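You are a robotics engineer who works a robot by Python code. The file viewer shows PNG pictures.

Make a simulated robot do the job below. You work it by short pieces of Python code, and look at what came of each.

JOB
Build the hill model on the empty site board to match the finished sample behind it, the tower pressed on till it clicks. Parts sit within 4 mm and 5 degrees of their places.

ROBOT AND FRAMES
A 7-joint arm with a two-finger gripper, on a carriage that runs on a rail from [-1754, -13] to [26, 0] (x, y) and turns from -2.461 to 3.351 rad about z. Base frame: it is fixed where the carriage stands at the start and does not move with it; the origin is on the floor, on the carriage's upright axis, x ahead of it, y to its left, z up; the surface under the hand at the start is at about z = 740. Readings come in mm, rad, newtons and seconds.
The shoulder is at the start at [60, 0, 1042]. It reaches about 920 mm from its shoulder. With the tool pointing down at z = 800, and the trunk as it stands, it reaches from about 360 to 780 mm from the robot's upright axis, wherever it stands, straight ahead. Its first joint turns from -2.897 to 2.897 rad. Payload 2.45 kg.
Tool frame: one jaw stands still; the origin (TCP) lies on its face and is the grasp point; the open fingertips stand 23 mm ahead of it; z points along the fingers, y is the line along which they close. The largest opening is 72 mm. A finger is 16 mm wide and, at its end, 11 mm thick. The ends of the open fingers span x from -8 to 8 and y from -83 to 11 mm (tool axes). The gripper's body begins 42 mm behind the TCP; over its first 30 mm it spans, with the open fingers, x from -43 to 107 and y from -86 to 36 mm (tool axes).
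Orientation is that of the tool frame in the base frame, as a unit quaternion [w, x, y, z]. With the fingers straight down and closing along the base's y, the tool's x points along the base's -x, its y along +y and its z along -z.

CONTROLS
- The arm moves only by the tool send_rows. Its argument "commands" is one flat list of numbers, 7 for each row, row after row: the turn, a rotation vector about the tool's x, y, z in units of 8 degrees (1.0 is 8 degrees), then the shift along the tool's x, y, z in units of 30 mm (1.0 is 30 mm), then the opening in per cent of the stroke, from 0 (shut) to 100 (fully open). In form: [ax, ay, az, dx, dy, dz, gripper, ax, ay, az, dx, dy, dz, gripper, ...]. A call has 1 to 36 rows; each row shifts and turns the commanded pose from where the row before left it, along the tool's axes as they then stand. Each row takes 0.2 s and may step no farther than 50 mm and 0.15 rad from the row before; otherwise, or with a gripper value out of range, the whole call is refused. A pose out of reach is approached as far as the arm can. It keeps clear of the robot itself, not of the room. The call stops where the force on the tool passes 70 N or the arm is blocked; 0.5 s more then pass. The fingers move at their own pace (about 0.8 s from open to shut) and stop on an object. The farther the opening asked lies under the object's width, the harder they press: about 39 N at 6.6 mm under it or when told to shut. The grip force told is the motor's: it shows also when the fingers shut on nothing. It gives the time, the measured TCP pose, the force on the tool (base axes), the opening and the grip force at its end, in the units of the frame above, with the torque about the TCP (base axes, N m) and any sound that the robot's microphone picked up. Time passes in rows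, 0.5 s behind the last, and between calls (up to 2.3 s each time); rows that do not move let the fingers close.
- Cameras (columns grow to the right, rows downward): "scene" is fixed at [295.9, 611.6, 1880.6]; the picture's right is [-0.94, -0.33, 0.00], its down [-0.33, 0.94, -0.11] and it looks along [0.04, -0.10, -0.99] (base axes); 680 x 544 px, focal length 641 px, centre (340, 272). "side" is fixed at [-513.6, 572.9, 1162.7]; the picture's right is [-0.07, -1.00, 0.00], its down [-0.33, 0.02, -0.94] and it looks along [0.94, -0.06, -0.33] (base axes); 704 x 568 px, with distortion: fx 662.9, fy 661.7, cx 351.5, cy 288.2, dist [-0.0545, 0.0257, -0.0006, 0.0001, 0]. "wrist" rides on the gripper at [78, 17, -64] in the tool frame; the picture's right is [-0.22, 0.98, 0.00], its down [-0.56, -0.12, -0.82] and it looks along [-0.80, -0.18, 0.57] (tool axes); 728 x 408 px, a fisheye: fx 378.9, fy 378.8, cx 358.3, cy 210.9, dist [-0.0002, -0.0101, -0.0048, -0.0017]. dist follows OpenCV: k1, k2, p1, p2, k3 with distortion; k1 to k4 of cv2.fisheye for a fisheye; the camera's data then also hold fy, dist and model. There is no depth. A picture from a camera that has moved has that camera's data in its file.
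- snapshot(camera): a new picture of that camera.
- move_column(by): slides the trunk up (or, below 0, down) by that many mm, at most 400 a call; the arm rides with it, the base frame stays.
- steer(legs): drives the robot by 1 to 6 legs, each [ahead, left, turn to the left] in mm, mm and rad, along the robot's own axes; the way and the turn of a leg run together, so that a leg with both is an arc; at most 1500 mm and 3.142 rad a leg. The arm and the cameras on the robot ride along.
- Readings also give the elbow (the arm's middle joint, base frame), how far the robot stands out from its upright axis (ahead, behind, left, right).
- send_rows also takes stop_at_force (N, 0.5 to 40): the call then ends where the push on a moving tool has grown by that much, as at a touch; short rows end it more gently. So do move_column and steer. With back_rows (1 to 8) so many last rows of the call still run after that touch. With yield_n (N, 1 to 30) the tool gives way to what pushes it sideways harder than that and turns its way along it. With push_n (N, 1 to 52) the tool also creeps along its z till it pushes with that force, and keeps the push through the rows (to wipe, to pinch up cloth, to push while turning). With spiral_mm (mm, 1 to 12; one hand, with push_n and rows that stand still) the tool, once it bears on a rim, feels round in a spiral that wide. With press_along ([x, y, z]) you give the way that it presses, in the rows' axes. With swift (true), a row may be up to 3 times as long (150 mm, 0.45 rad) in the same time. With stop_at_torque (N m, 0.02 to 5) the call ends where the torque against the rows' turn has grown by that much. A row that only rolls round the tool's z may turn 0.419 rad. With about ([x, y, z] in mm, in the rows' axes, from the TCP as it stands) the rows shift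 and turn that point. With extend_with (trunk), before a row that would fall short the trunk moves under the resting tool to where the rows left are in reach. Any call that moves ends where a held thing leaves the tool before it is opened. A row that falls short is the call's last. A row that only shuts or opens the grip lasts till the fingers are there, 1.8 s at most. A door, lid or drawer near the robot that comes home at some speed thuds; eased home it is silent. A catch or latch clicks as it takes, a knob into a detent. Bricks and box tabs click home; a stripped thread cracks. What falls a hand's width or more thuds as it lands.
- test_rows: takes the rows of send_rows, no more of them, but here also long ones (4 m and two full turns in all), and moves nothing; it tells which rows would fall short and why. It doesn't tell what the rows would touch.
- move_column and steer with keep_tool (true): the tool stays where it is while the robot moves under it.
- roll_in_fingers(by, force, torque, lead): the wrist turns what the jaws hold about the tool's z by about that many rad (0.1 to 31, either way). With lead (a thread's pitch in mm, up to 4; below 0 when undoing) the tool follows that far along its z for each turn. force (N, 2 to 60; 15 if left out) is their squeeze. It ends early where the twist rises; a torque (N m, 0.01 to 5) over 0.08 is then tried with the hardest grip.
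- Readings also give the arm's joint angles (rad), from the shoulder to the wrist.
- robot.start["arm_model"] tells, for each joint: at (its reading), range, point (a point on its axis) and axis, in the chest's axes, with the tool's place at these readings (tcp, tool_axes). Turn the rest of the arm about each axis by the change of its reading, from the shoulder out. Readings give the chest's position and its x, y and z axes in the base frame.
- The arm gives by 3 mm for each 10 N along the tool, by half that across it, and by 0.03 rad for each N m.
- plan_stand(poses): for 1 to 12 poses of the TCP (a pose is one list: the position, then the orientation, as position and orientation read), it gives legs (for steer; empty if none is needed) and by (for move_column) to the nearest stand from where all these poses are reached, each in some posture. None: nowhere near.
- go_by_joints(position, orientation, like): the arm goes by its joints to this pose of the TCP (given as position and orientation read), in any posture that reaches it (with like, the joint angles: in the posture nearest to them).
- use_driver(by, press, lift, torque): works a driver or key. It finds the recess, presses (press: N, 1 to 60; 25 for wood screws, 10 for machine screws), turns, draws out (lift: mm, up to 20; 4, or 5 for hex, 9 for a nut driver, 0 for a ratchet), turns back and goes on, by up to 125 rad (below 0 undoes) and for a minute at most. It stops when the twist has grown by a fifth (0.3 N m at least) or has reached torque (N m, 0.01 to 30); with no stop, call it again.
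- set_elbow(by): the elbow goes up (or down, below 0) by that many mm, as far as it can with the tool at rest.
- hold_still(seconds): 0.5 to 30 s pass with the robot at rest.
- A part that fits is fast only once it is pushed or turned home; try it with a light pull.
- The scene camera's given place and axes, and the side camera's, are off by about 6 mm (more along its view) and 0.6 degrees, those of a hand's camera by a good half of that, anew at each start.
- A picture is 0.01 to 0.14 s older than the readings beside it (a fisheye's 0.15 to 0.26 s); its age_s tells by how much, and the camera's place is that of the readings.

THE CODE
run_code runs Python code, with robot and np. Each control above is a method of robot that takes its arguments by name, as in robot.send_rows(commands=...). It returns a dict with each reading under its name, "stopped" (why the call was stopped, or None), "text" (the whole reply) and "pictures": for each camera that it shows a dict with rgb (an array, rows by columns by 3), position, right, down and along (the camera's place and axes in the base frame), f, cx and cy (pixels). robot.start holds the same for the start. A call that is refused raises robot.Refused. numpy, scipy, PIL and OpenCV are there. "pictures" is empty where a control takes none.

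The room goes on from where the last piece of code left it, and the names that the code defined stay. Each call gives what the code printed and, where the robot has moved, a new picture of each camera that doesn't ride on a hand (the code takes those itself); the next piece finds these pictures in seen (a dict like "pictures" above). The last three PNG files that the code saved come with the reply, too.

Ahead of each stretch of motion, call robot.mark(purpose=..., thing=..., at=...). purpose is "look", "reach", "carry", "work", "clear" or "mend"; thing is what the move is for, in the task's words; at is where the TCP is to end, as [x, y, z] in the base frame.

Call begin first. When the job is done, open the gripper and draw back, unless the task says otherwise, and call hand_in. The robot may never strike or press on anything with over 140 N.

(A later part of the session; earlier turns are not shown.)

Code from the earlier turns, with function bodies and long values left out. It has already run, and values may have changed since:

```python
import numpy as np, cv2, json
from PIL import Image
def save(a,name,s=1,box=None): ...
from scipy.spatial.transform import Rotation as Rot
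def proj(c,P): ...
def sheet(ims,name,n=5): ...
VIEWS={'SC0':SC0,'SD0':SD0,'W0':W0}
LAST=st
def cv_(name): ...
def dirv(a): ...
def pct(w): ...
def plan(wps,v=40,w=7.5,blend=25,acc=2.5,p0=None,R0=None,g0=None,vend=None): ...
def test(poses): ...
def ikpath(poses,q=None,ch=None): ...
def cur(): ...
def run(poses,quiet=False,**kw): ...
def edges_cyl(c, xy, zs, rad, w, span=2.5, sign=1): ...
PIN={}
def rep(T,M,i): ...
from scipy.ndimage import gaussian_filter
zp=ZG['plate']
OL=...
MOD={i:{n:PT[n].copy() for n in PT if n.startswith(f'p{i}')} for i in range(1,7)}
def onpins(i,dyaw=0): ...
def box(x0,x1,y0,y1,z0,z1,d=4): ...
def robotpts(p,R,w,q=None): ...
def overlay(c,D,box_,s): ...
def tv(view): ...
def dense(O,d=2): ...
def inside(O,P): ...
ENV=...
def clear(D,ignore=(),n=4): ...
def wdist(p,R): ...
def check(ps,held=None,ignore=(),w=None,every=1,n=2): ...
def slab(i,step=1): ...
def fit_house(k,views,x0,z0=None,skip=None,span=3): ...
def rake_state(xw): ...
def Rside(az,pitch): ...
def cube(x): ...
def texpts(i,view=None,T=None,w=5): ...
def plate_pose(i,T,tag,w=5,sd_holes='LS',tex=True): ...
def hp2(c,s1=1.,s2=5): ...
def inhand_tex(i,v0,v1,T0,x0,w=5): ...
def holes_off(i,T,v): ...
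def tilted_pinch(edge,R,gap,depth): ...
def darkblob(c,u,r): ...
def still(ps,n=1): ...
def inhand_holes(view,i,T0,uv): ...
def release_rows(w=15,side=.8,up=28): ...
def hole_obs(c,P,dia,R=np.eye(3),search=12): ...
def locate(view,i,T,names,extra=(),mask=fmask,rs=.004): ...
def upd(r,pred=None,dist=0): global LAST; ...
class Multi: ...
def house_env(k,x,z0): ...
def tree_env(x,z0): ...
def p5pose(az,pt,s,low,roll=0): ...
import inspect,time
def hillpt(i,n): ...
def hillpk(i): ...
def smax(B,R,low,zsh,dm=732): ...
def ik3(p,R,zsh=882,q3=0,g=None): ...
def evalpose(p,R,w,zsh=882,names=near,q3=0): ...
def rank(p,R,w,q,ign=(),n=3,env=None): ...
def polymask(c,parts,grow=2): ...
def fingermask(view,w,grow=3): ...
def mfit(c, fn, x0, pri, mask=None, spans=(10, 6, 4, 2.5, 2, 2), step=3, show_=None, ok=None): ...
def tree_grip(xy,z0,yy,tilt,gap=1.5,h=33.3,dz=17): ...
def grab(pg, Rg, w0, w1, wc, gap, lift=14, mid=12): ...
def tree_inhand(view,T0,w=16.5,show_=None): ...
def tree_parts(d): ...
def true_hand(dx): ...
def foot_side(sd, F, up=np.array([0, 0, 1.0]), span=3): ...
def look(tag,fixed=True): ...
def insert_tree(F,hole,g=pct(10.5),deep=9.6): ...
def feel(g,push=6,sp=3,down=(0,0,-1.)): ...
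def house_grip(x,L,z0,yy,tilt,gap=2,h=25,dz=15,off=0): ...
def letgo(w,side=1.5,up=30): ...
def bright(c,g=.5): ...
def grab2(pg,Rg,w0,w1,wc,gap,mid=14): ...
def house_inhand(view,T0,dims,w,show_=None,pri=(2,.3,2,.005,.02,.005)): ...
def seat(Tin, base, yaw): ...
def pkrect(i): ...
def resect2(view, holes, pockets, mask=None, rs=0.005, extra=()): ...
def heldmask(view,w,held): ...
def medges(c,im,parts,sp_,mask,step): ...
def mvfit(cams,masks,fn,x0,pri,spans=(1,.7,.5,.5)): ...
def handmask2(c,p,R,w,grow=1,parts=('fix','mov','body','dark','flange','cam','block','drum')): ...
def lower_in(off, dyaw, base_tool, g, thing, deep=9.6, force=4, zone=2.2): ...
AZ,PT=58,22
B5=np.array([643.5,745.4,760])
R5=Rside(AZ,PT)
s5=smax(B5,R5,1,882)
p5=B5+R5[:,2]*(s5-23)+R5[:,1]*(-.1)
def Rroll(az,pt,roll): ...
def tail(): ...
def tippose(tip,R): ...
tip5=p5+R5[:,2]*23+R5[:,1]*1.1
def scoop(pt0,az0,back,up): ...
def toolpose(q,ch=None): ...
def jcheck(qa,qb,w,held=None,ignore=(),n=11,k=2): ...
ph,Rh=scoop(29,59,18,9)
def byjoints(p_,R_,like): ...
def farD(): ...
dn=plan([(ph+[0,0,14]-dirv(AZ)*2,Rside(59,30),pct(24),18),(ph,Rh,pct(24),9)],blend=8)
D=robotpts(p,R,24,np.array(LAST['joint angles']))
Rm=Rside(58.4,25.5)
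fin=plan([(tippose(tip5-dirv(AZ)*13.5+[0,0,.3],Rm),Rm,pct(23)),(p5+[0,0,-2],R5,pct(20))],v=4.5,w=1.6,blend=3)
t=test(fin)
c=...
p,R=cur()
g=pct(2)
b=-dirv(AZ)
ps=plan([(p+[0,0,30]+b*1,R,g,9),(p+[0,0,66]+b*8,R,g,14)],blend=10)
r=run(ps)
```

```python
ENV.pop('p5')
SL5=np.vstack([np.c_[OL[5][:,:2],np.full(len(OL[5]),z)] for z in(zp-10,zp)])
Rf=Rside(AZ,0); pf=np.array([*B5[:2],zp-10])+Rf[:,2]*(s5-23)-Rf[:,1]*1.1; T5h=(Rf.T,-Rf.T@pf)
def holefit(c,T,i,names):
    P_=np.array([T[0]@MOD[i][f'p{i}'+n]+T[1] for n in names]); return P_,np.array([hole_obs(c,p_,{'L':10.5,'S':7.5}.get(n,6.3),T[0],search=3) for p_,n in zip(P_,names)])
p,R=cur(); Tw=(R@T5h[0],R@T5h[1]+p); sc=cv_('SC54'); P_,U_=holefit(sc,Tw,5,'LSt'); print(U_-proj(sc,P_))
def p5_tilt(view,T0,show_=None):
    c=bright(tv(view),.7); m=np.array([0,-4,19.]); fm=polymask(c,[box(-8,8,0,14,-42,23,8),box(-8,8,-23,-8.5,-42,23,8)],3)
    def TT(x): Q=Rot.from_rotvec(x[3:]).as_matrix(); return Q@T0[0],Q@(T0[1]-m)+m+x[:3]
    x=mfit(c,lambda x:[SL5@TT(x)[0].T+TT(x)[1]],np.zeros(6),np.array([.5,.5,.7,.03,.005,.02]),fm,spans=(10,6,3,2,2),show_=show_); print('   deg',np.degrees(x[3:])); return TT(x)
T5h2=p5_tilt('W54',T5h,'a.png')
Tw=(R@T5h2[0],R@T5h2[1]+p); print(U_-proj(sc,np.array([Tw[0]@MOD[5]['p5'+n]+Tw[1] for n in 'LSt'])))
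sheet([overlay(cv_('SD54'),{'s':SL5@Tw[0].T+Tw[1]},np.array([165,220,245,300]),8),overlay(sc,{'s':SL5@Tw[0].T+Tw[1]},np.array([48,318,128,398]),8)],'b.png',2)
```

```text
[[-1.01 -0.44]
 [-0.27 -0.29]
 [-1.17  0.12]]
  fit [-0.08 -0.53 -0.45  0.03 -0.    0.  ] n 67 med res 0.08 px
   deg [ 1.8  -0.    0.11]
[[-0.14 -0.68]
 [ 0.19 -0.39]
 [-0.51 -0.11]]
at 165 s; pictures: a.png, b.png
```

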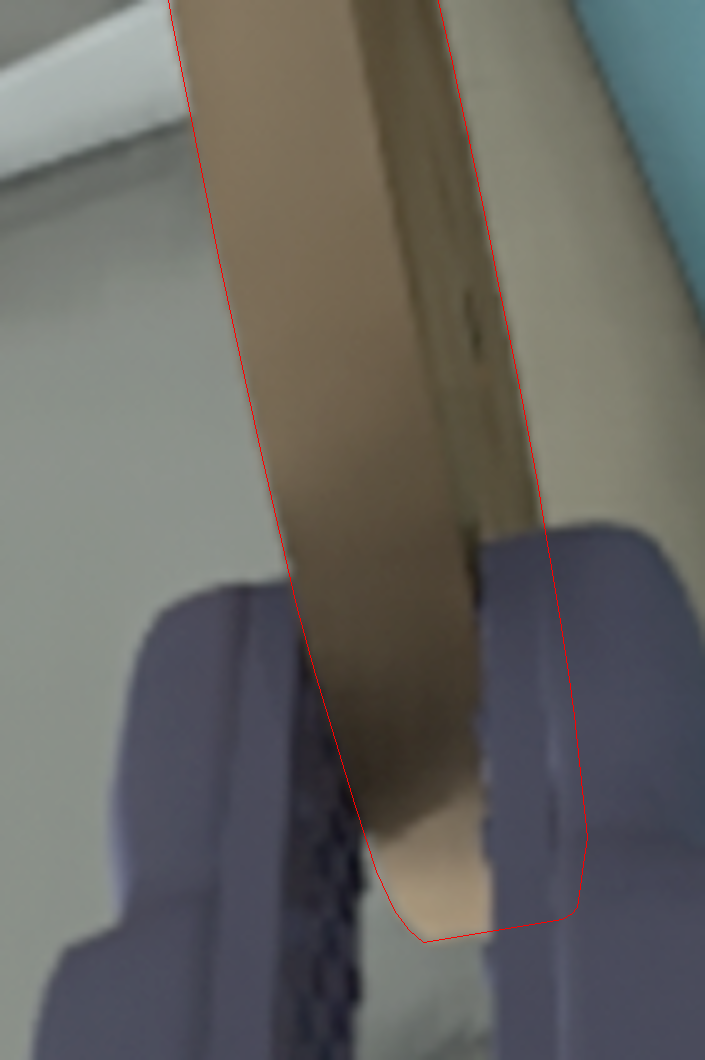

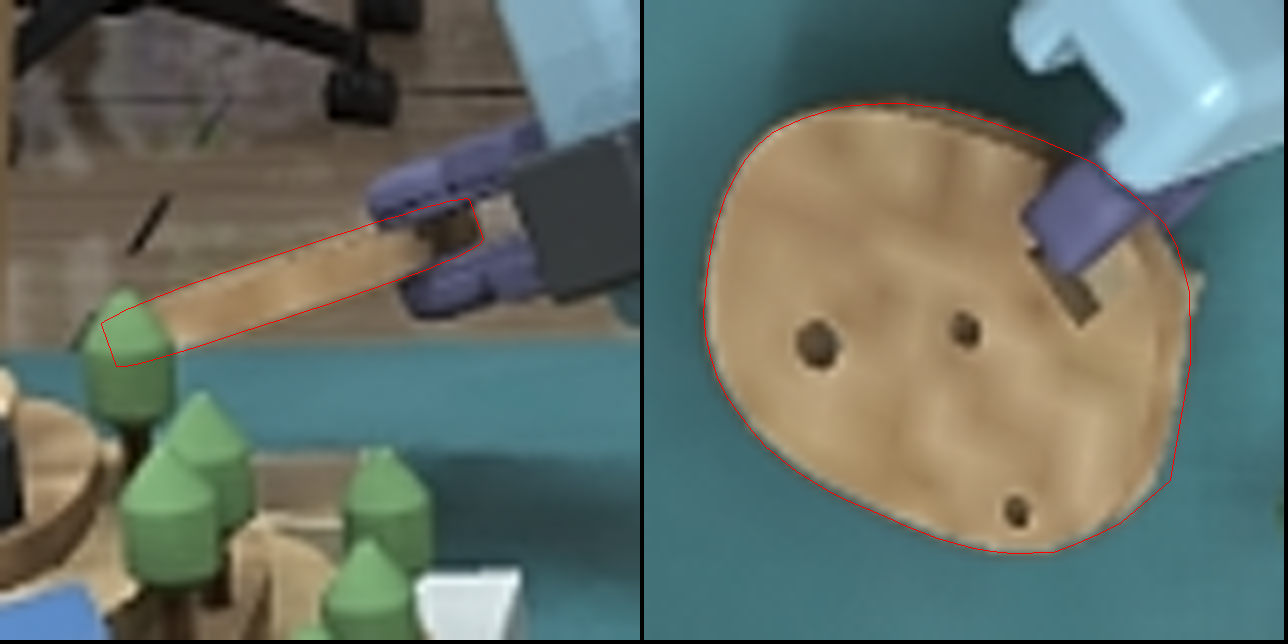

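```python
held5=np.vstack([np.c_[dense(OL[5][:,:2],4)[:,:2],np.full(len(dense(OL[5][:,:2],4)),zp-10)],np.array([[x_,y_,zp-10] for x_ in range(625,730,5) for y_ in range(745,826,5) if inside(OL[5],np.array([[x_,y_,0.]]))[0]<0])])@T5h2[0].T+T5h2[1]
def hand5(dz,T=None):
    T=T or T5h2; T5=onpins(5); R_=T5[0]@T[0].T; return T5[1]+[0,0,dz]-R_@T[1],R_
qa=np.array(LAST['joint angles'])
for dz,q3 in((70,0),(85,0),(85,-.2)):
    pb,Rb=hand5(dz); qb,e=ik3(pb,Rb,882,q3,g=[.25,.6,0,2.3,.2,-1.7,-1]); print(dz,q3,pb,qb.round(2)); jcheck(qa,qb,9,held5,k=2)
```

```text
70 0 [446.67 400.15 886.69] [ 0.25  0.57  0.    2.39  0.14 -1.63 -1.02]
0.0 [634. 726. 828.] [ 0.49  0.79 -0.37] [(27.7, 'held', 'b5'), (28.6, 'held', 'tH')]
0.1 [646. 697. 820.] [ 0.58  0.71 -0.39] [(20.0, 'held', 'b5'), (39.2, 'held', 'table')]
0.2 [652. 665. 818.] [ 0.66  0.65 -0.37] [(25.2, 'fix', 'white'), (28.4, 'held', 'b5')]
0.3 [652. 631. 821.] [ 0.72  0.6  -0.34] [(5.3, 'drum', 'pinL'), (15.6, 'drum', 'h4')]
0.4 [646. 596. 827.] [ 0.76  0.58 -0.29] [(-1.6, 'drum', 'pinL'), (-1.1, 'block', 'pinL')]
0.5 [632. 562. 835.] [ 0.78  0.58 -0.23] [(-4.1, 'drum', 'pinL'), (-1.7, 'block', 'pinL')]
0.6 [610. 528. 844.] [ 0.78  0.6  -0.18] [(-3.6, 'flange', 'pinL'), (-0.4, 'block', 'pinS')]
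0.7 [581. 495. 854.] [ 0.75  0.64 -0.13] [(-3.8, 'dark', 'pinL'), (-3.6, 'body', 'pinL')]
0.8 [544. 463. 865.] [ 0.71  0.7  -0.09] [(8.8, 'dark', 'pinS'), (10.1, 'fix', 'pinL')]
0.9 [499. 432. 875.] [ 0.65  0.76 -0.06] [(12.9, 'fix', 'pinL'), (21.1, 'held', 'pinL')]
1.0 [447. 400. 887.] [ 0.57  0.82 -0.03] [(34.5, 'held', 'pinL'), (35.2, 'body', 'blueF')]
85 0 [446.67 400.15 901.69] [ 0.25  0.52  0.    2.39  0.12 -1.58 -1.03]
0.0 [634. 726. 828.] [ 0.49  0.79 -0.37] [(27.7, 'held', 'b5'), (28.6, 'held', 'tH')]
0.1 [645. 697. 824.] [ 0.58  0.72 -0.39] [(23.3, 'held', 'b5'), (42.5, 'fore', 'pinL')]
0.2 [652. 666. 824.] [ 0.66  0.65 -0.37] [(31.5, 'fix', 'white'), (32.8, 'drum', 'pinL')]
0.3 [652. 632. 829.] [ 0.72  0.61 -0.34] [(10.1, 'drum', 'pinL'), (23.0, 'drum', 'h4')]
0.4 [645. 597. 838.] [ 0.76  0.59 -0.29] [(-1.2, 'drum', 'pinL'), (3.8, 'block', 'pinL')]
0.5 [631. 563. 848.] [ 0.78  0.59 -0.23] [(-3.7, 'drum', 'pinL'), (-2.2, 'block', 'pinL')]
0.6 [610. 529. 859.] [ 0.77  0.61 -0.18] [(-4.1, 'flange', 'pinL'), (4.2, 'drum', 'pinS')]
0.7 [580. 496. 870.] [ 0.75  0.65 -0.13] [(-0.5, 'body', 'pinL'), (5.5, 'dark', 'pinL')]
0.8 [543. 464. 880.] [ 0.71  0.7  -0.09] [(17.9, 'fix', 'pinL'), (18.5, 'body', 'pinL')]
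0.9 [499. 432. 891.] [ 0.65  0.76 -0.06] [(27.7, 'fix', 'pinL'), (36.8, 'held', 'pinL')]
1.0 [447. 400. 902.] [ 0.57  0.82 -0.03] []
85 -0.2 [446.67 400.15 901.69] [ 0.09  0.53 -0.2   2.39  0.13 -1.62 -0.91]
0.0 [634. 726. 828.] [ 0.49  0.79 -0.37] [(27.7, 'held', 'b5'), (28.6, 'held', 'tH')]
0.1 [640. 702. 822.] [ 0.58  0.72 -0.39] [(21.7, 'held', 'b5'), (40.1, 'held', 'tH')]
0.2 [644. 673. 823.] [ 0.66  0.65 -0.37] [(28.2, 'held', 'b5'), (32.4, 'fix', 'white')]
0.3 [642. 641. 828.] [ 0.72  0.61 -0.32] [(14.8, 'drum', 'pinL'), (23.5, 'drum', 'h4')]
0.4 [635. 608. 837.] [ 0.76  0.59 -0.27] [(0.4, 'drum', 'pinL'), (7.6, 'block', 'pinL')]
0.5 [622. 573. 848.] [ 0.78  0.59 -0.21] [(-1.8, 'block', 'pinL'), (-1.5, 'drum', 'pinL')]
0.6 [602. 538. 860.] [ 0.78  0.61 -0.15] [(-4.2, 'flange', 'pinL'), (0.8, 'drum', 'pinS')]
0.7 [575. 503. 871.] [ 0.75  0.65 -0.11] [(-0.1, 'body', 'pinL'), (5.6, 'flange', 'pinL')]
0.8 [540. 469. 882.] [ 0.71  0.71 -0.07] [(16.9, 'fix', 'pinL'), (17.6, 'body', 'pinL')]
0.9 [497. 434. 892.] [ 0.64  0.76 -0.05] [(28.6, 'fix', 'pinL'), (38.1, 'held', 'pinL')]
1.0 [447. 400. 902.] [ 0.57  0.82 -0.03] []
at 165 s; pictures: none, as the robot has not moved
```

```python
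p,R=cur(); g=pct(2); pb,Rb=hand5(39)
for azm in(56,50,46):
    wps=[([612,690,900],Rside(azm+1,16),g),([520,545,930],Rside(azm,7),g),(pb+[4,7,58],Rb,g),(pb,Rb,g,14)]
    ps=plan(wps,v=32,w=4,blend=[40,50,28]); Q=ikpath(ps); print(azm,len(ps),np.abs(np.diff(Q[:,:7],axis=0)).max(0).round(2),Q[-1].round(2),Q[:,7].max())
wps=[([612,690,900],Rside(55,16),g),([520,545,930],Rside(53,7),g),(pb+[4,7,58],Rb,g),(pb,Rb,g,14)]
ps=plan(wps,v=32,w=4,blend=[40,50,28]); check(ps,held5,w=9); print(test(ps))
```

```text
56 19 [0.11 0.06 0.22 0.17 0.08 0.15 0.09] [ 1.16  1.24  1.26  2.39  0.19 -1.33 -2.29  0.  ] 9.957061372229484e-05
50 19 [0.09 0.07 0.17 0.17 0.08 0.18 0.1 ] [ 1.08  1.06  1.09  2.39  0.14 -1.39 -2.01  0.  ] 8.621719743258698e-05
46 20 [0.08 0.07 0.1  0.17 0.07 0.16 0.11] [ 0.98  0.92  0.92  2.39  0.13 -1.45 -1.79  0.  ] 6.299233814818836e-05
0 [630. 722. 838.] d 716 [ 0.12  1.26  0.26  0.66  0.72  0.1  -2.63  0.  ] [(34.4, 'held', 'tH'), (38.9, 'held', 'b5')]
1 [624. 712. 857.] d 703 [ 0.19  1.2   0.45  0.8   0.72 -0.04 -2.7   0.  ] []
2 [616. 697. 882.] d 685 [ 0.3   1.15  0.65  0.96  0.68 -0.2  -2.73  0.  ] []
3 [604. 677. 899.] d 661 [ 0.4   1.11  0.82  1.12  0.6  -0.35 -2.68  0.  ] []
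4 [588. 652. 908.] d 631 [ 0.5   1.09  0.94  1.29  0.53 -0.49 -2.6   0.  ] []
5 [571. 626. 913.] d 599 [ 0.59  1.07  1.02  1.45  0.48 -0.62 -2.52  0.  ] []
6 [555. 600. 919.] d 568 [ 0.67  1.05  1.08  1.6   0.45 -0.73 -2.45  0.  ] []
7 [538. 573. 924.] d 537 [ 0.75  1.03  1.13  1.73  0.43 -0.83 -2.39  0.  ] []
8 [522. 546. 926.] d 506 [ 0.82  1.01  1.17  1.85  0.41 -0.92 -2.34  0.  ] []
9 [507. 519. 926.] d 475 [ 0.89  1.01  1.21  1.96  0.38 -1.   -2.29  0.  ] []
10 [493. 491. 924.] d 444 [ 0.96  1.01  1.24  2.07  0.35 -1.06 -2.25  0.  ] []
11 [478. 462. 920.] d 415 [ 1.03  1.01  1.26  2.17  0.32 -1.12 -2.22  0.  ] []
12 [464. 434. 917.] d 385 [ 1.1   1.02  1.28  2.27  0.29 -1.18 -2.19  0.  ] []
13 [455. 416. 910.] d 366 [ 1.14  1.04  1.29  2.33  0.26 -1.22 -2.18  0.  ] []
14 [451. 409. 902.] d 358 [ 1.15  1.06  1.28  2.36  0.24 -1.25 -2.18  0.  ] []
15 [449. 405. 891.] d 353 [ 1.15  1.09  1.26  2.37  0.23 -1.28 -2.18  0.  ] [(37.9, 'body', 'blueF'), (38.7, 'held', 'pinL')]
16 [448. 403. 877.] d 351 [ 1.15  1.12  1.24  2.38  0.2  -1.31 -2.18  0.  ] [(25.1, 'held', 'pinL'), (25.6, 'body', 'blueF')]
17 [447. 401. 864.] d 349 [ 1.14  1.15  1.21  2.39  0.18 -1.33 -2.18  0.  ] [(11.4, 'held', 'pinL'), (15.7, 'body', 'blueF')]
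18 [447. 400. 856.] d 349 [ 1.14  1.17  1.2   2.39  0.17 -1.35 -2.18  0.  ] [(3.5, 'held', 'pinL'), (13.0, 'body', 'blueF')]
every row is in reach
at 165 s; pictures: scene, side
```

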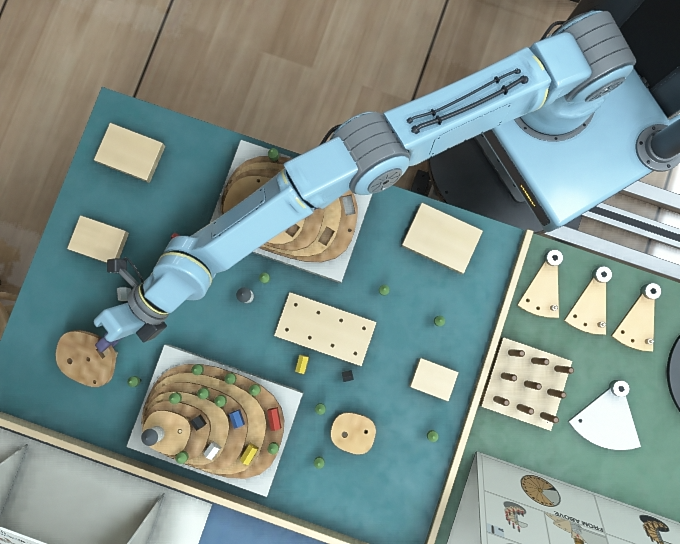

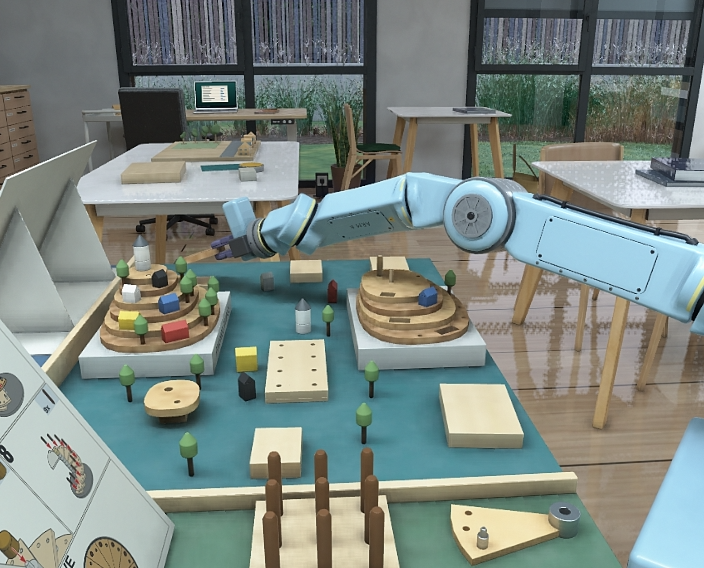

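```python
def retime_q(Qp,g,v=32,w=4.5,vend=6):
    # rows along a joint path, paced by the tool's way and turn
    PR=[toolpose(q) for q in Qp]; L=np.array([max(np.linalg.norm(b[0]-a[0]),np.degrees(Rot.from_matrix(b[1]@a[1].T).magnitude())/w*v) for a,b in zip(PR,PR[1:])]); S=np.append(0,np.cumsum(L))
    vv=np.minimum(v,np.minimum(np.sqrt(16+2*v/2.5*S),np.sqrt(vend**2+2*v/3.5*(S[-1]-S)))); T=np.append(0,np.cumsum(2*L/(vv[1:]+vv[:-1]))); N=int(np.ceil(T[-1]))
    idx=np.interp(np.arange(1,N+1)*T[-1]/N,T,np.arange(len(Qp))); out=[]
    for f in idx: i=min(int(f),len(Qp)-2); out.append((*toolpose(Qp[i]+(Qp[i+1]-Qp[i])*(f-i)),g))
    return out
def anchor(ps,p0,R0,q0_,p1,R1):
    # spreads the small misfit of the arm model at both ends over the rows
    a,Ra=toolpose(q0_); d0=p0-a; r0=Rot.from_matrix(R0@Ra.T).as_rotvec(); d1=p1-ps[-1][0]; r1=Rot.from_matrix(R1@ps[-1][1].T).as_rotvec(); n=len(ps)
    return [(p_+d0+(d1-d0)*(i+1)/n,Rot.from_rotvec(r0+(r1-r0)*(i+1)/n).as_matrix()@R_,g_) for i,(p_,R_,g_) in enumerate(ps)]
pb,Rb=hand5(41); qb,e=ik3(pb,Rb,882,.25,g=[.25,.6,0,2.3,.2,-1.7,-1])
f=np.linspace(0,1,200); bump=np.interp(f,[0,.12,.3,.6,.85,.95,1],[0,.085,.15,.2,.2,.1,0]); bump=gaussian_filter(bump,6,mode='nearest'); bump-=bump[0]+(bump[-1]-bump[0])*f
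fs=np.clip(f/.93,0,1); fs=fs*fs*(3-2*fs)*.5+fs*.5
Qp=qa+(qb-qa)*fs[:,None]; Qp[:,1]-=bump
ps=anchor(retime_q(Qp,g),p,R,qa,pb,Rb); check(ps,held5,w=9); print(test(ps))
```

```text
0 [636. 722. 837.] d 720 [ 0.09  1.27  0.16  0.61  0.72  0.14 -2.56  0.  ] [(37.3, 'held', 'b5'), (37.8, 'held', 'tH')]
1 [643. 713. 855.] d 717 [ 0.1   1.23  0.16  0.66  0.73  0.09 -2.55  0.  ] []
2 [652. 697. 879.] d 709 [ 0.12  1.17  0.17  0.74  0.75  0.   -2.54  0.  ] []
3 [660. 674. 893.] d 698 [ 0.16  1.11  0.23  0.85  0.76 -0.13 -2.53  0.  ] []
4 [665. 648. 905.] d 682 [ 0.23  1.05  0.33  0.98  0.74 -0.28 -2.51  0.  ] []
5 [666. 620. 915.] d 661 [ 0.3   1.    0.42  1.12  0.68 -0.45 -2.43  0.  ] []
6 [661. 590. 921.] d 636 [ 0.37  0.95  0.49  1.27  0.61 -0.6  -2.33  0.  ] []
7 [651. 562. 926.] d 608 [ 0.44  0.9   0.54  1.41  0.55 -0.75 -2.23  0.  ] [(42.2, 'drum', 'pinL')]
8 [636. 536. 932.] d 578 [ 0.51  0.86  0.58  1.55  0.49 -0.88 -2.13  0.  ] []
9 [617. 513. 938.] d 548 [ 0.57  0.82  0.62  1.68  0.44 -0.99 -2.04  0.  ] []
10 [595. 492. 942.] d 517 [ 0.63  0.78  0.66  1.8   0.38 -1.1  -1.95  0.  ] []
11 [571. 473. 943.] d 486 [ 0.69  0.75  0.7   1.92  0.34 -1.19 -1.88  0.  ] []
12 [546. 456. 943.] d 457 [ 0.74  0.73  0.73  2.03  0.29 -1.27 -1.81  0.  ] []
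13 [520. 440. 944.] d 427 [ 0.79  0.7   0.76  2.13  0.24 -1.34 -1.74  0.  ] []
14 [493. 425. 944.] d 399 [ 0.84  0.68  0.79  2.22  0.2  -1.41 -1.69  0.  ] []
15 [468. 412. 934.] d 372 [ 0.88  0.69  0.82  2.31  0.16 -1.47 -1.64  0.  ] []
16 [450. 402. 911.] d 353 [ 0.9   0.72  0.82  2.37  0.13 -1.5  -1.61  0.  ] []
17 [447. 400. 886.] d 349 [ 0.89  0.77  0.8   2.39  0.13 -1.51 -1.61  0.  ] [(31.7, 'body', 'blueF'), (38.3, 'held', 'pinL')]
18 [447. 400. 868.] d 349 [ 0.88  0.81  0.79  2.39  0.12 -1.5  -1.62  0.  ] [(17.2, 'held', 'pinL'), (17.9, 'body', 'blueF')]
19 [447. 400. 858.] d 349 [ 0.87  0.83  0.78  2.39  0.12 -1.5  -1.62  0.  ] [(5.5, 'held', 'pinL'), (13.9, 'body', 'blueF')]
every row is in reach
at 165 s; pictures: scene, side
```

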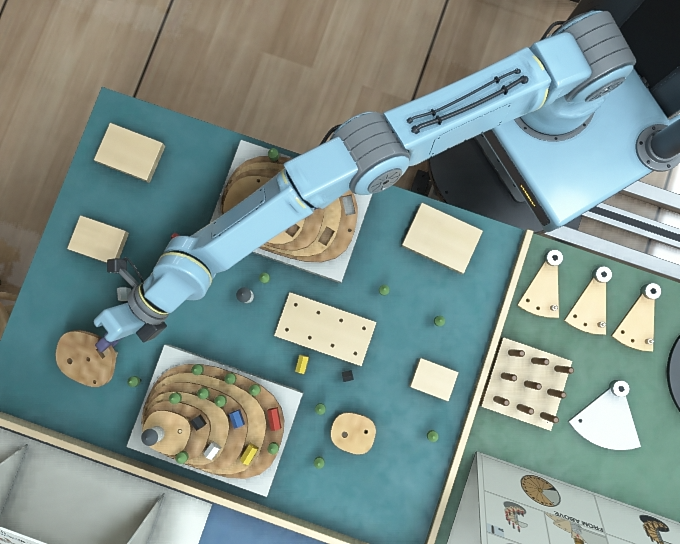

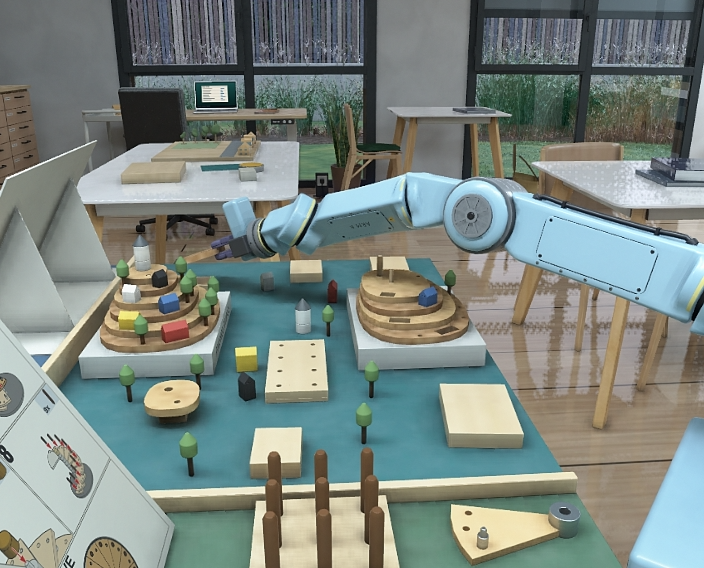

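```python
pb,Rb=hand5(44); qb,e=ik3(pb,Rb,882,.25,g=qb); Qp=qa+(qb-qa)*fs[:,None]; Qp[:,1]-=bump*.85
ps=anchor(retime_q(Qp,g,v=30),p,R,qa,pb,Rb); Q=ikpath(ps)
print(sorted(clear({**robotpts(a,b,9,q[:7]),'held':held5@b.T+a},(),1)+[(45,)] for (a,b,_),q in zip(ps[:-3],Q))[:3])
robot.mark(purpose='carry',thing='plate 5',at=pb.tolist()); r=run(ps); look(55)
save(VIEWS['W55']['rgb'],'a.png',2); save(VIEWS['SC55']['rgb'],'b.png',6,(190,120,390,290)); save(VIEWS['SD55']['rgb'],'c.png',7,(330,190,520,360))
```

```text
[[(30.0, 'drum', 'pinL'), (45,)], [(33.9, 'drum', 'pinL'), (45,)], [(35.3, 'drum', 'pinL'), (45,)]]
t 169.2 p [445.8 401.4 862.8] z_ax [0.568, 0.822, -0.032] y_yaw -120.12 F [-0.4, 0.1, -0.3] T [0.0, 0.03, -0.02] w 9.2 g 25.5 stop None
   q [0.86, 0.81, 0.766, 2.384, 0.131, -1.499, -1.604] chest z 883.0 {}
   rows 20 err [-0.87  1.25  2.11] [-0.04 -0.01 -0.  ]
at 170 s; pictures: scene, side, a.png, b.png, c.png
```

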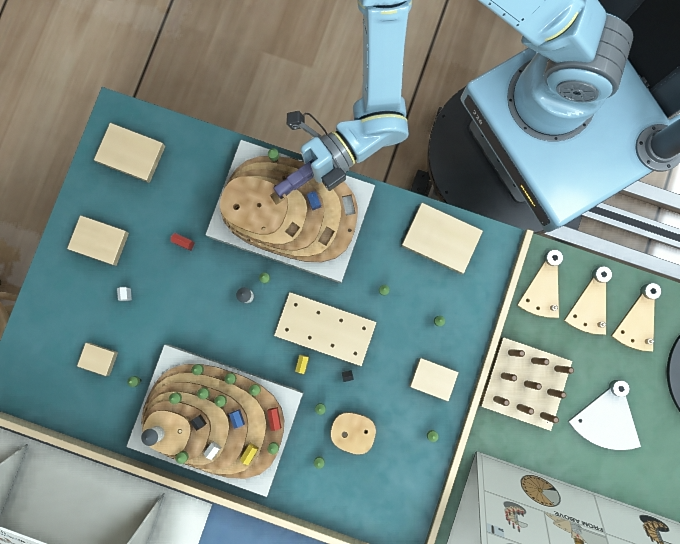

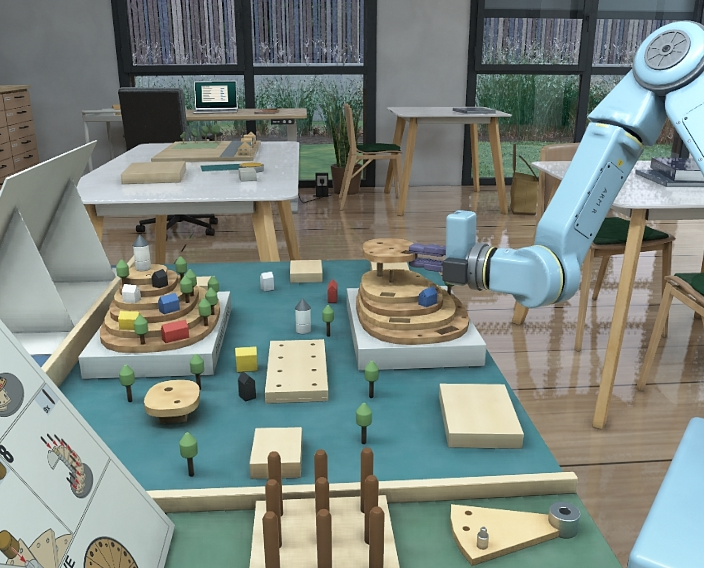

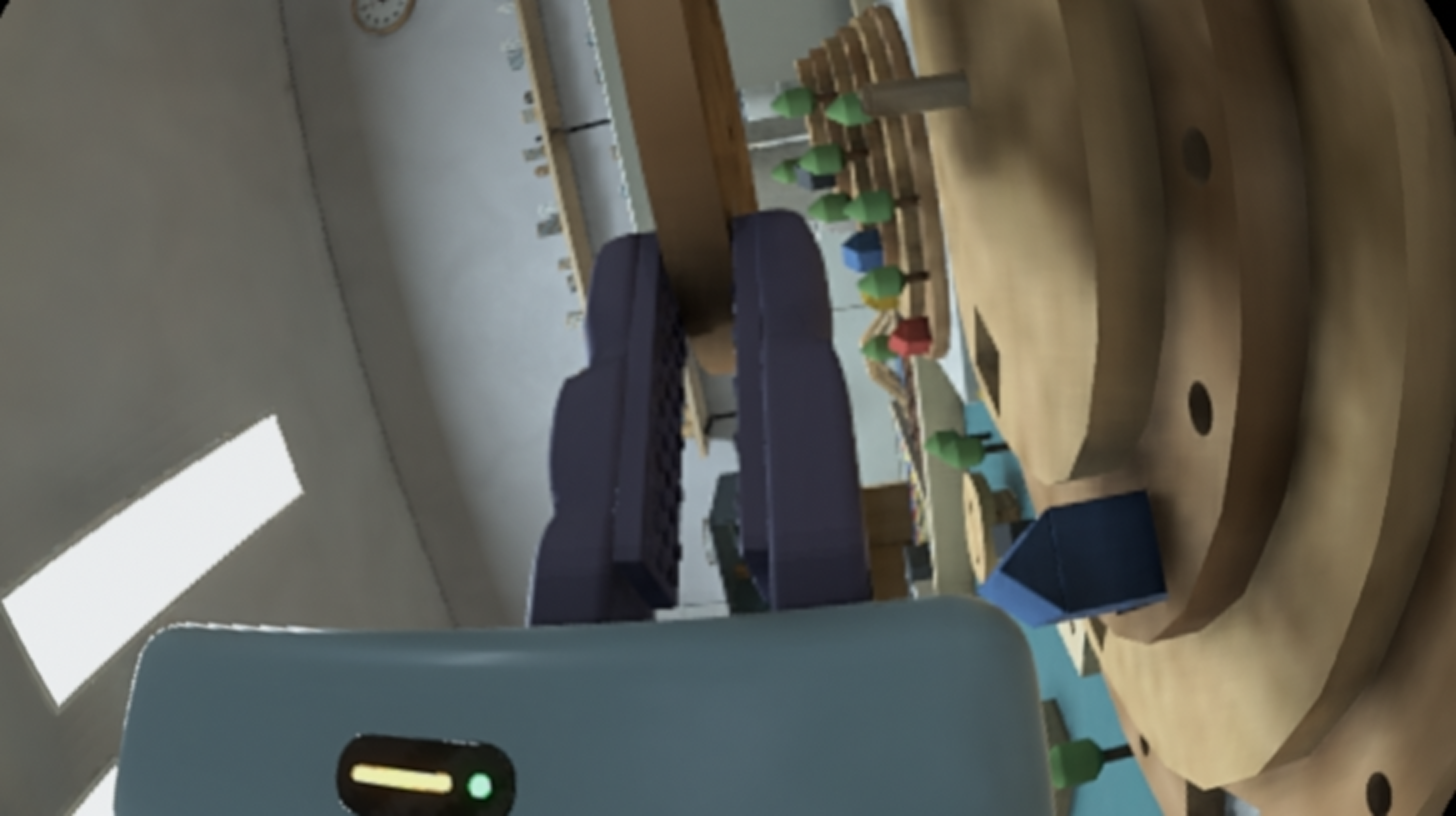

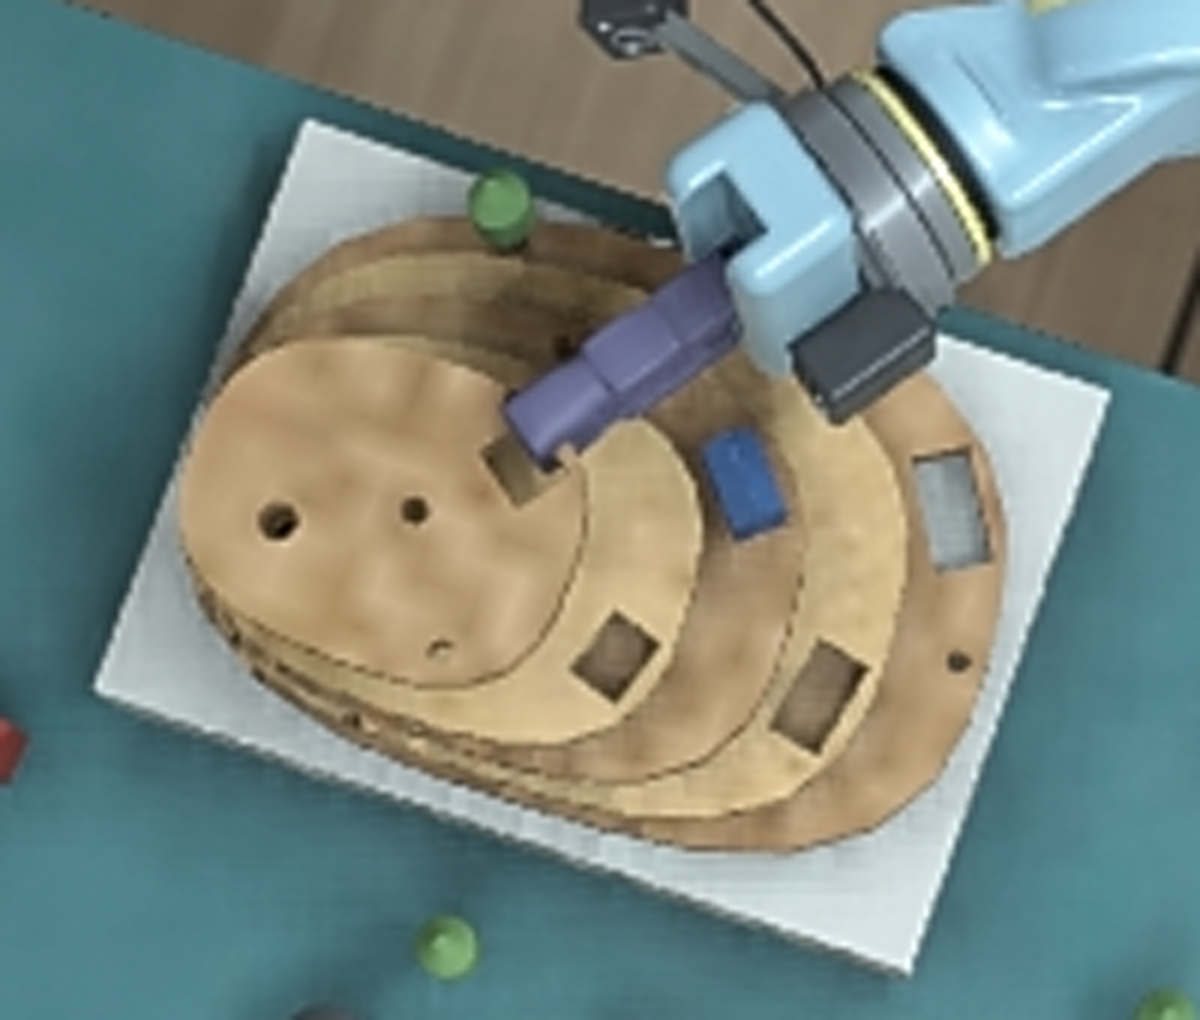

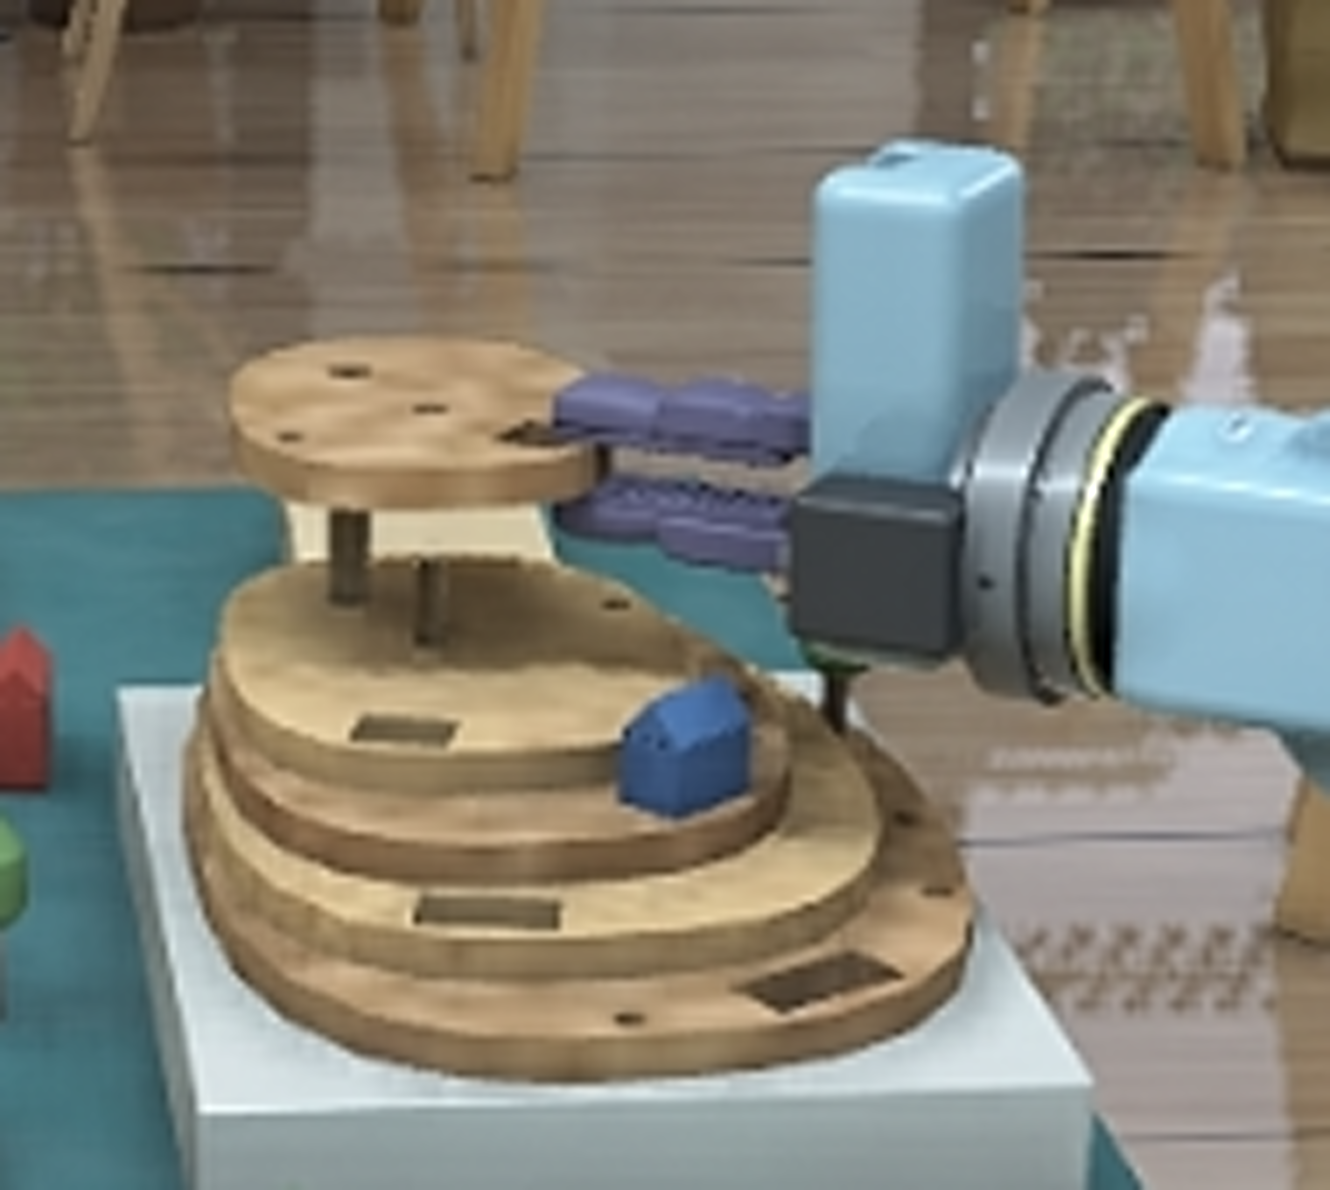

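```python
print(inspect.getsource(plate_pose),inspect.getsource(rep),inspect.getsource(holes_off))
T5h2=p5_tilt('W55',T5h2)
dx,c2=resect2('W55',[(3,'t1'),(3,'t2'),(1,'t3')],[],None); ph_,Rh_=true_hand(dx)
print('pinS lateral',edges_cyl(c2,PIN['pinS'][:2],np.arange(819,832,1.5),3,(1,0,0),sign=-1))
Tw=(Rh_@T5h2[0],Rh_@T5h2[1]+ph_); rep(Tw,MOD[5],5)
T55=plate_pose(5,Tw,'55',w=9); print(T55[0][:,2])
```

```text
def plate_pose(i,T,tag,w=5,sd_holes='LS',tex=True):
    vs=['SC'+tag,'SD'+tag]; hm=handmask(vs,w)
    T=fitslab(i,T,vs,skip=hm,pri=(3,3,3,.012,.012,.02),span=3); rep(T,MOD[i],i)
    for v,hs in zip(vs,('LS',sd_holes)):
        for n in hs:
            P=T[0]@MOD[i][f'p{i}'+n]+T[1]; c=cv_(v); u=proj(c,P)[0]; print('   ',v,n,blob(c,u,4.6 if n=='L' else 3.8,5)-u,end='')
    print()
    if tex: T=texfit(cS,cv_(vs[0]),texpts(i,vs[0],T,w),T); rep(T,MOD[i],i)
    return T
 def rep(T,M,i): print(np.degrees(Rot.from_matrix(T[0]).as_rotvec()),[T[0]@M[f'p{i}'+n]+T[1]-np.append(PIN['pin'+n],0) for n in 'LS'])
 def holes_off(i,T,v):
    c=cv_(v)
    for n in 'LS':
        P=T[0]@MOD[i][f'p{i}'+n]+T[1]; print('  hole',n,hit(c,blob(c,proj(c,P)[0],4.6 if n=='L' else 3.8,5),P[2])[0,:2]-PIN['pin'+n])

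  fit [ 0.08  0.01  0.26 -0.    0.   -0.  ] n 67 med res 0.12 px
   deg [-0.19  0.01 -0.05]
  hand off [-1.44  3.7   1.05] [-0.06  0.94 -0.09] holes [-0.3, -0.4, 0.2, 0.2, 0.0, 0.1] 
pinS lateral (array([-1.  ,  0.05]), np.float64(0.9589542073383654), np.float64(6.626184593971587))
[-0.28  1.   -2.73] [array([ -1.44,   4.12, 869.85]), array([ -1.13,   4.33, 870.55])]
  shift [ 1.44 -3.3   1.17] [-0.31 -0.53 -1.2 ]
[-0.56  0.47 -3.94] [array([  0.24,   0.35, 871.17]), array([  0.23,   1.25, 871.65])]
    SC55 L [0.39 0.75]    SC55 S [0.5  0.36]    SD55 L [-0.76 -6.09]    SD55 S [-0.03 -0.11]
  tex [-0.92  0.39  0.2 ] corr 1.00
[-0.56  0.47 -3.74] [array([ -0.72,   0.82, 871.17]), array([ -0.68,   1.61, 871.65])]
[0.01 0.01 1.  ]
at 170 s; pictures: none, as the robot has not moved
```

```python
def about(p_,R_,c_,rv,d): Q=Rot.from_rotvec(np.radians(rv)).as_matrix(); return c_+Q@(p_-c_)+d,Q@R_
p,R=cur(); Lw=T55[0]@MOD[5]['p5L']+T55[1]-(ph_-p)*0
p1_,R1_=about(p,R,Lw,[.4,-.6,1.0],np.array([.5,-.65,-9.0]))
ps=plan([(p1_,R1_,g)],v=5); robot.mark(purpose='carry',thing='plate 5',at=p1_.tolist()); r=run(ps); look(56)
Q=R1_@R.T; Tg=(Q@T55[0],Q@(T55[1]-p)+p1_); T5h2=p5_tilt('W56',T5h2); T56=plate_pose(5,Tg,'56',w=9)
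sheet([cv2.resize(VIEWS['SC56']['rgb'][170:240,215:285],None,fx=9,fy=9,interpolation=cv2.INTER_CUBIC),cv2.resize(VIEWS['SD56']['rgb'][230:300,355:425],None,fx=9,fy=9,interpolation=cv2.INTER_CUBIC)],'a.png',2)
```

```text
t 170.9 p [448.2 398.1 852.8] z_ax [0.558, 0.83, -0.024] y_yaw -100.61 F [0.0, 0.0, -0.1] T [-0.01, 0.03, 0.01] w 9.2 g 26.0 stop None
   q [0.864, 0.841, 0.745, 2.379, 0.091, -1.518, -1.606] chest z 883.0 {}
   rows 4 err [ 0.1  -0.74  1.55] [-0.28 -0.04 -0.25]
  fit [ 0.01 -0.02  0.06  0.   -0.    0.  ] n 67 med res 0.11 px
   deg [ 0.   -0.01  0.02]
  shift [ 1.2  -1.71 -0.98] [ 0.09  0.24 -0.45]
[-0.06  0.12 -3.19] [array([  1.11,  -1.73, 861.11]), array([  1.29,  -1.26, 861.26])]
    SC56 L [0.07 0.76]    SC56 S [0.26 0.45]    SD56 L [-0.48 -1.25]    SD56 S [-0.35  0.02]
  tex [-0.68  0.54  0.3 ] corr 1.00
[-0.06  0.12 -2.89] [array([  0.36,  -1.08, 861.11]), array([  0.62,  -0.78, 861.26])]
at 171 s; pictures: scene, side, a.png
```

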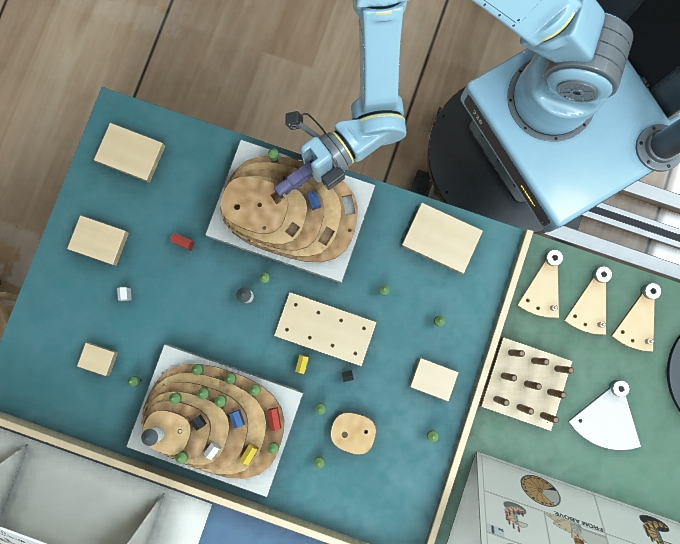

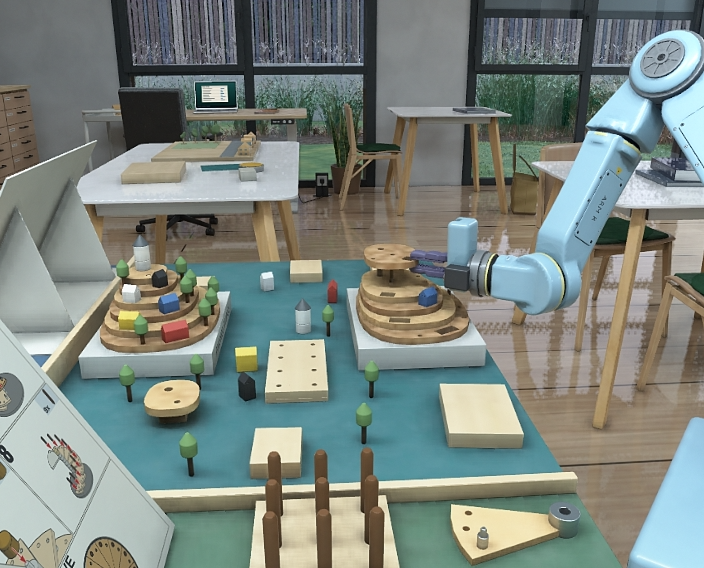

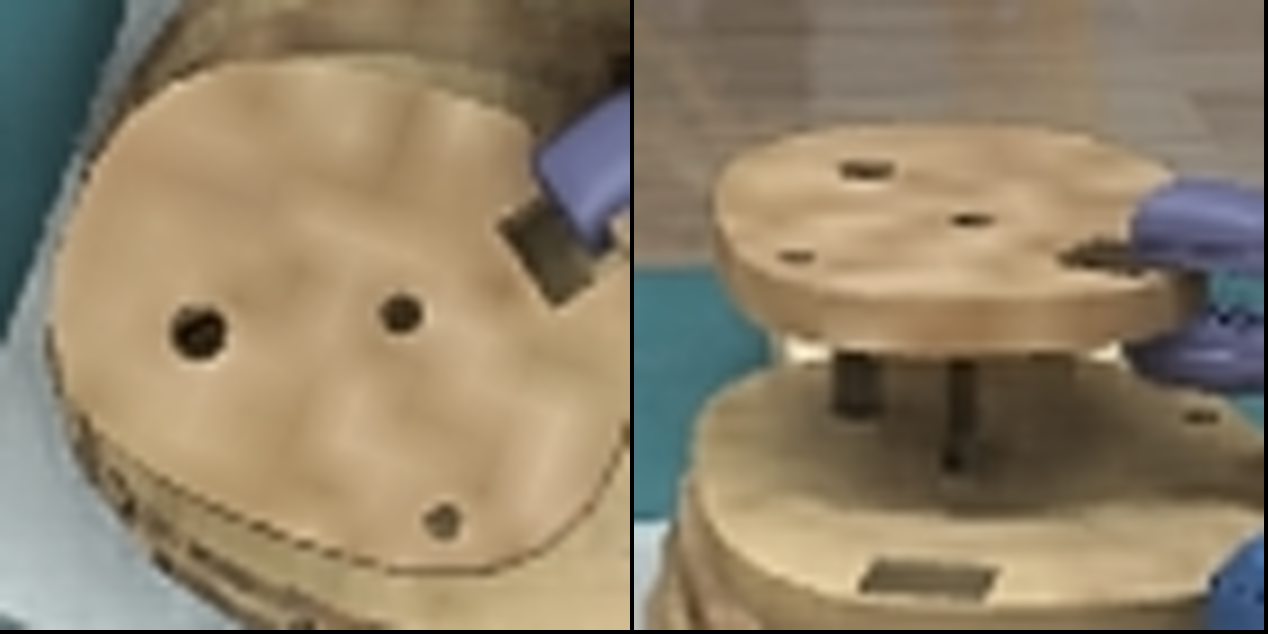

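```python
p,R=cur(); d=np.array([-.35,.75,0])
ps=[(p+d,R,g)]+[(p+d-[0,0,z],R,g) for z in(1,2.5,4.2,6,7.5)]
robot.mark(purpose='carry',thing='plate 5',at=ps[-1][0].tolist()); r=run(ps,stop_at_force=4); look(57)
Tg=(T56[0],T56[1]+cur()[0]-p); T5h3=p5_tilt('W57',T5h2); T57=plate_pose(5,Tg,'57',w=9)
sheet([cv2.resize(VIEWS['SC57']['rgb'][170:240,215:285],None,fx=9,fy=9,interpolation=cv2.INTER_CUBIC),cv2.resize(VIEWS['SD57']['rgb'][230:300,355:425],None,fx=9,fy=9,interpolation=cv2.INTER_CUBIC)],'a.png',2)
```

```text
t 172.9 p [446.3 399.9 843.4] z_ax [0.558, 0.83, -0.024] y_yaw -100.61 F [0.6, 0.5, -0.3] T [-0.01, -0.01, 0.0] w 9.2 g 25.8 stop None
   q [0.855, 0.864, 0.737, 2.377, 0.094, -1.538, -1.611] chest z 883.0 {}
   rows 6 err [-1.48  0.51 -0.76] [-0.2  -0.03 -0.18]
  fit [ 0.03 -0.04  0.05  0.    0.    0.  ] n 67 med res 0.11 px
   deg [0.02 0.01 0.03]
  shift [ 0.81 -0.16  0.26] [-0.21 -0.03  0.13]
[-0.27  0.08 -2.76] [array([  0.45,  -0.3 , 853.66]), array([  0.74,  -0.07, 853.84])]
    SC57 L [0.13 0.39]    SC57 S [0.25 0.52]    SD57 L [-0.51 -2.45]    SD57 S [-0.12 -0.06]
  tex [-0.61  0.36 -0.08] corr 1.00
[-0.27  0.08 -2.84] [array([ -0.15,   0.03, 853.66]), array([  0.12,   0.3 , 853.84])]
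at 173 s; pictures: scene, side, a.png
```

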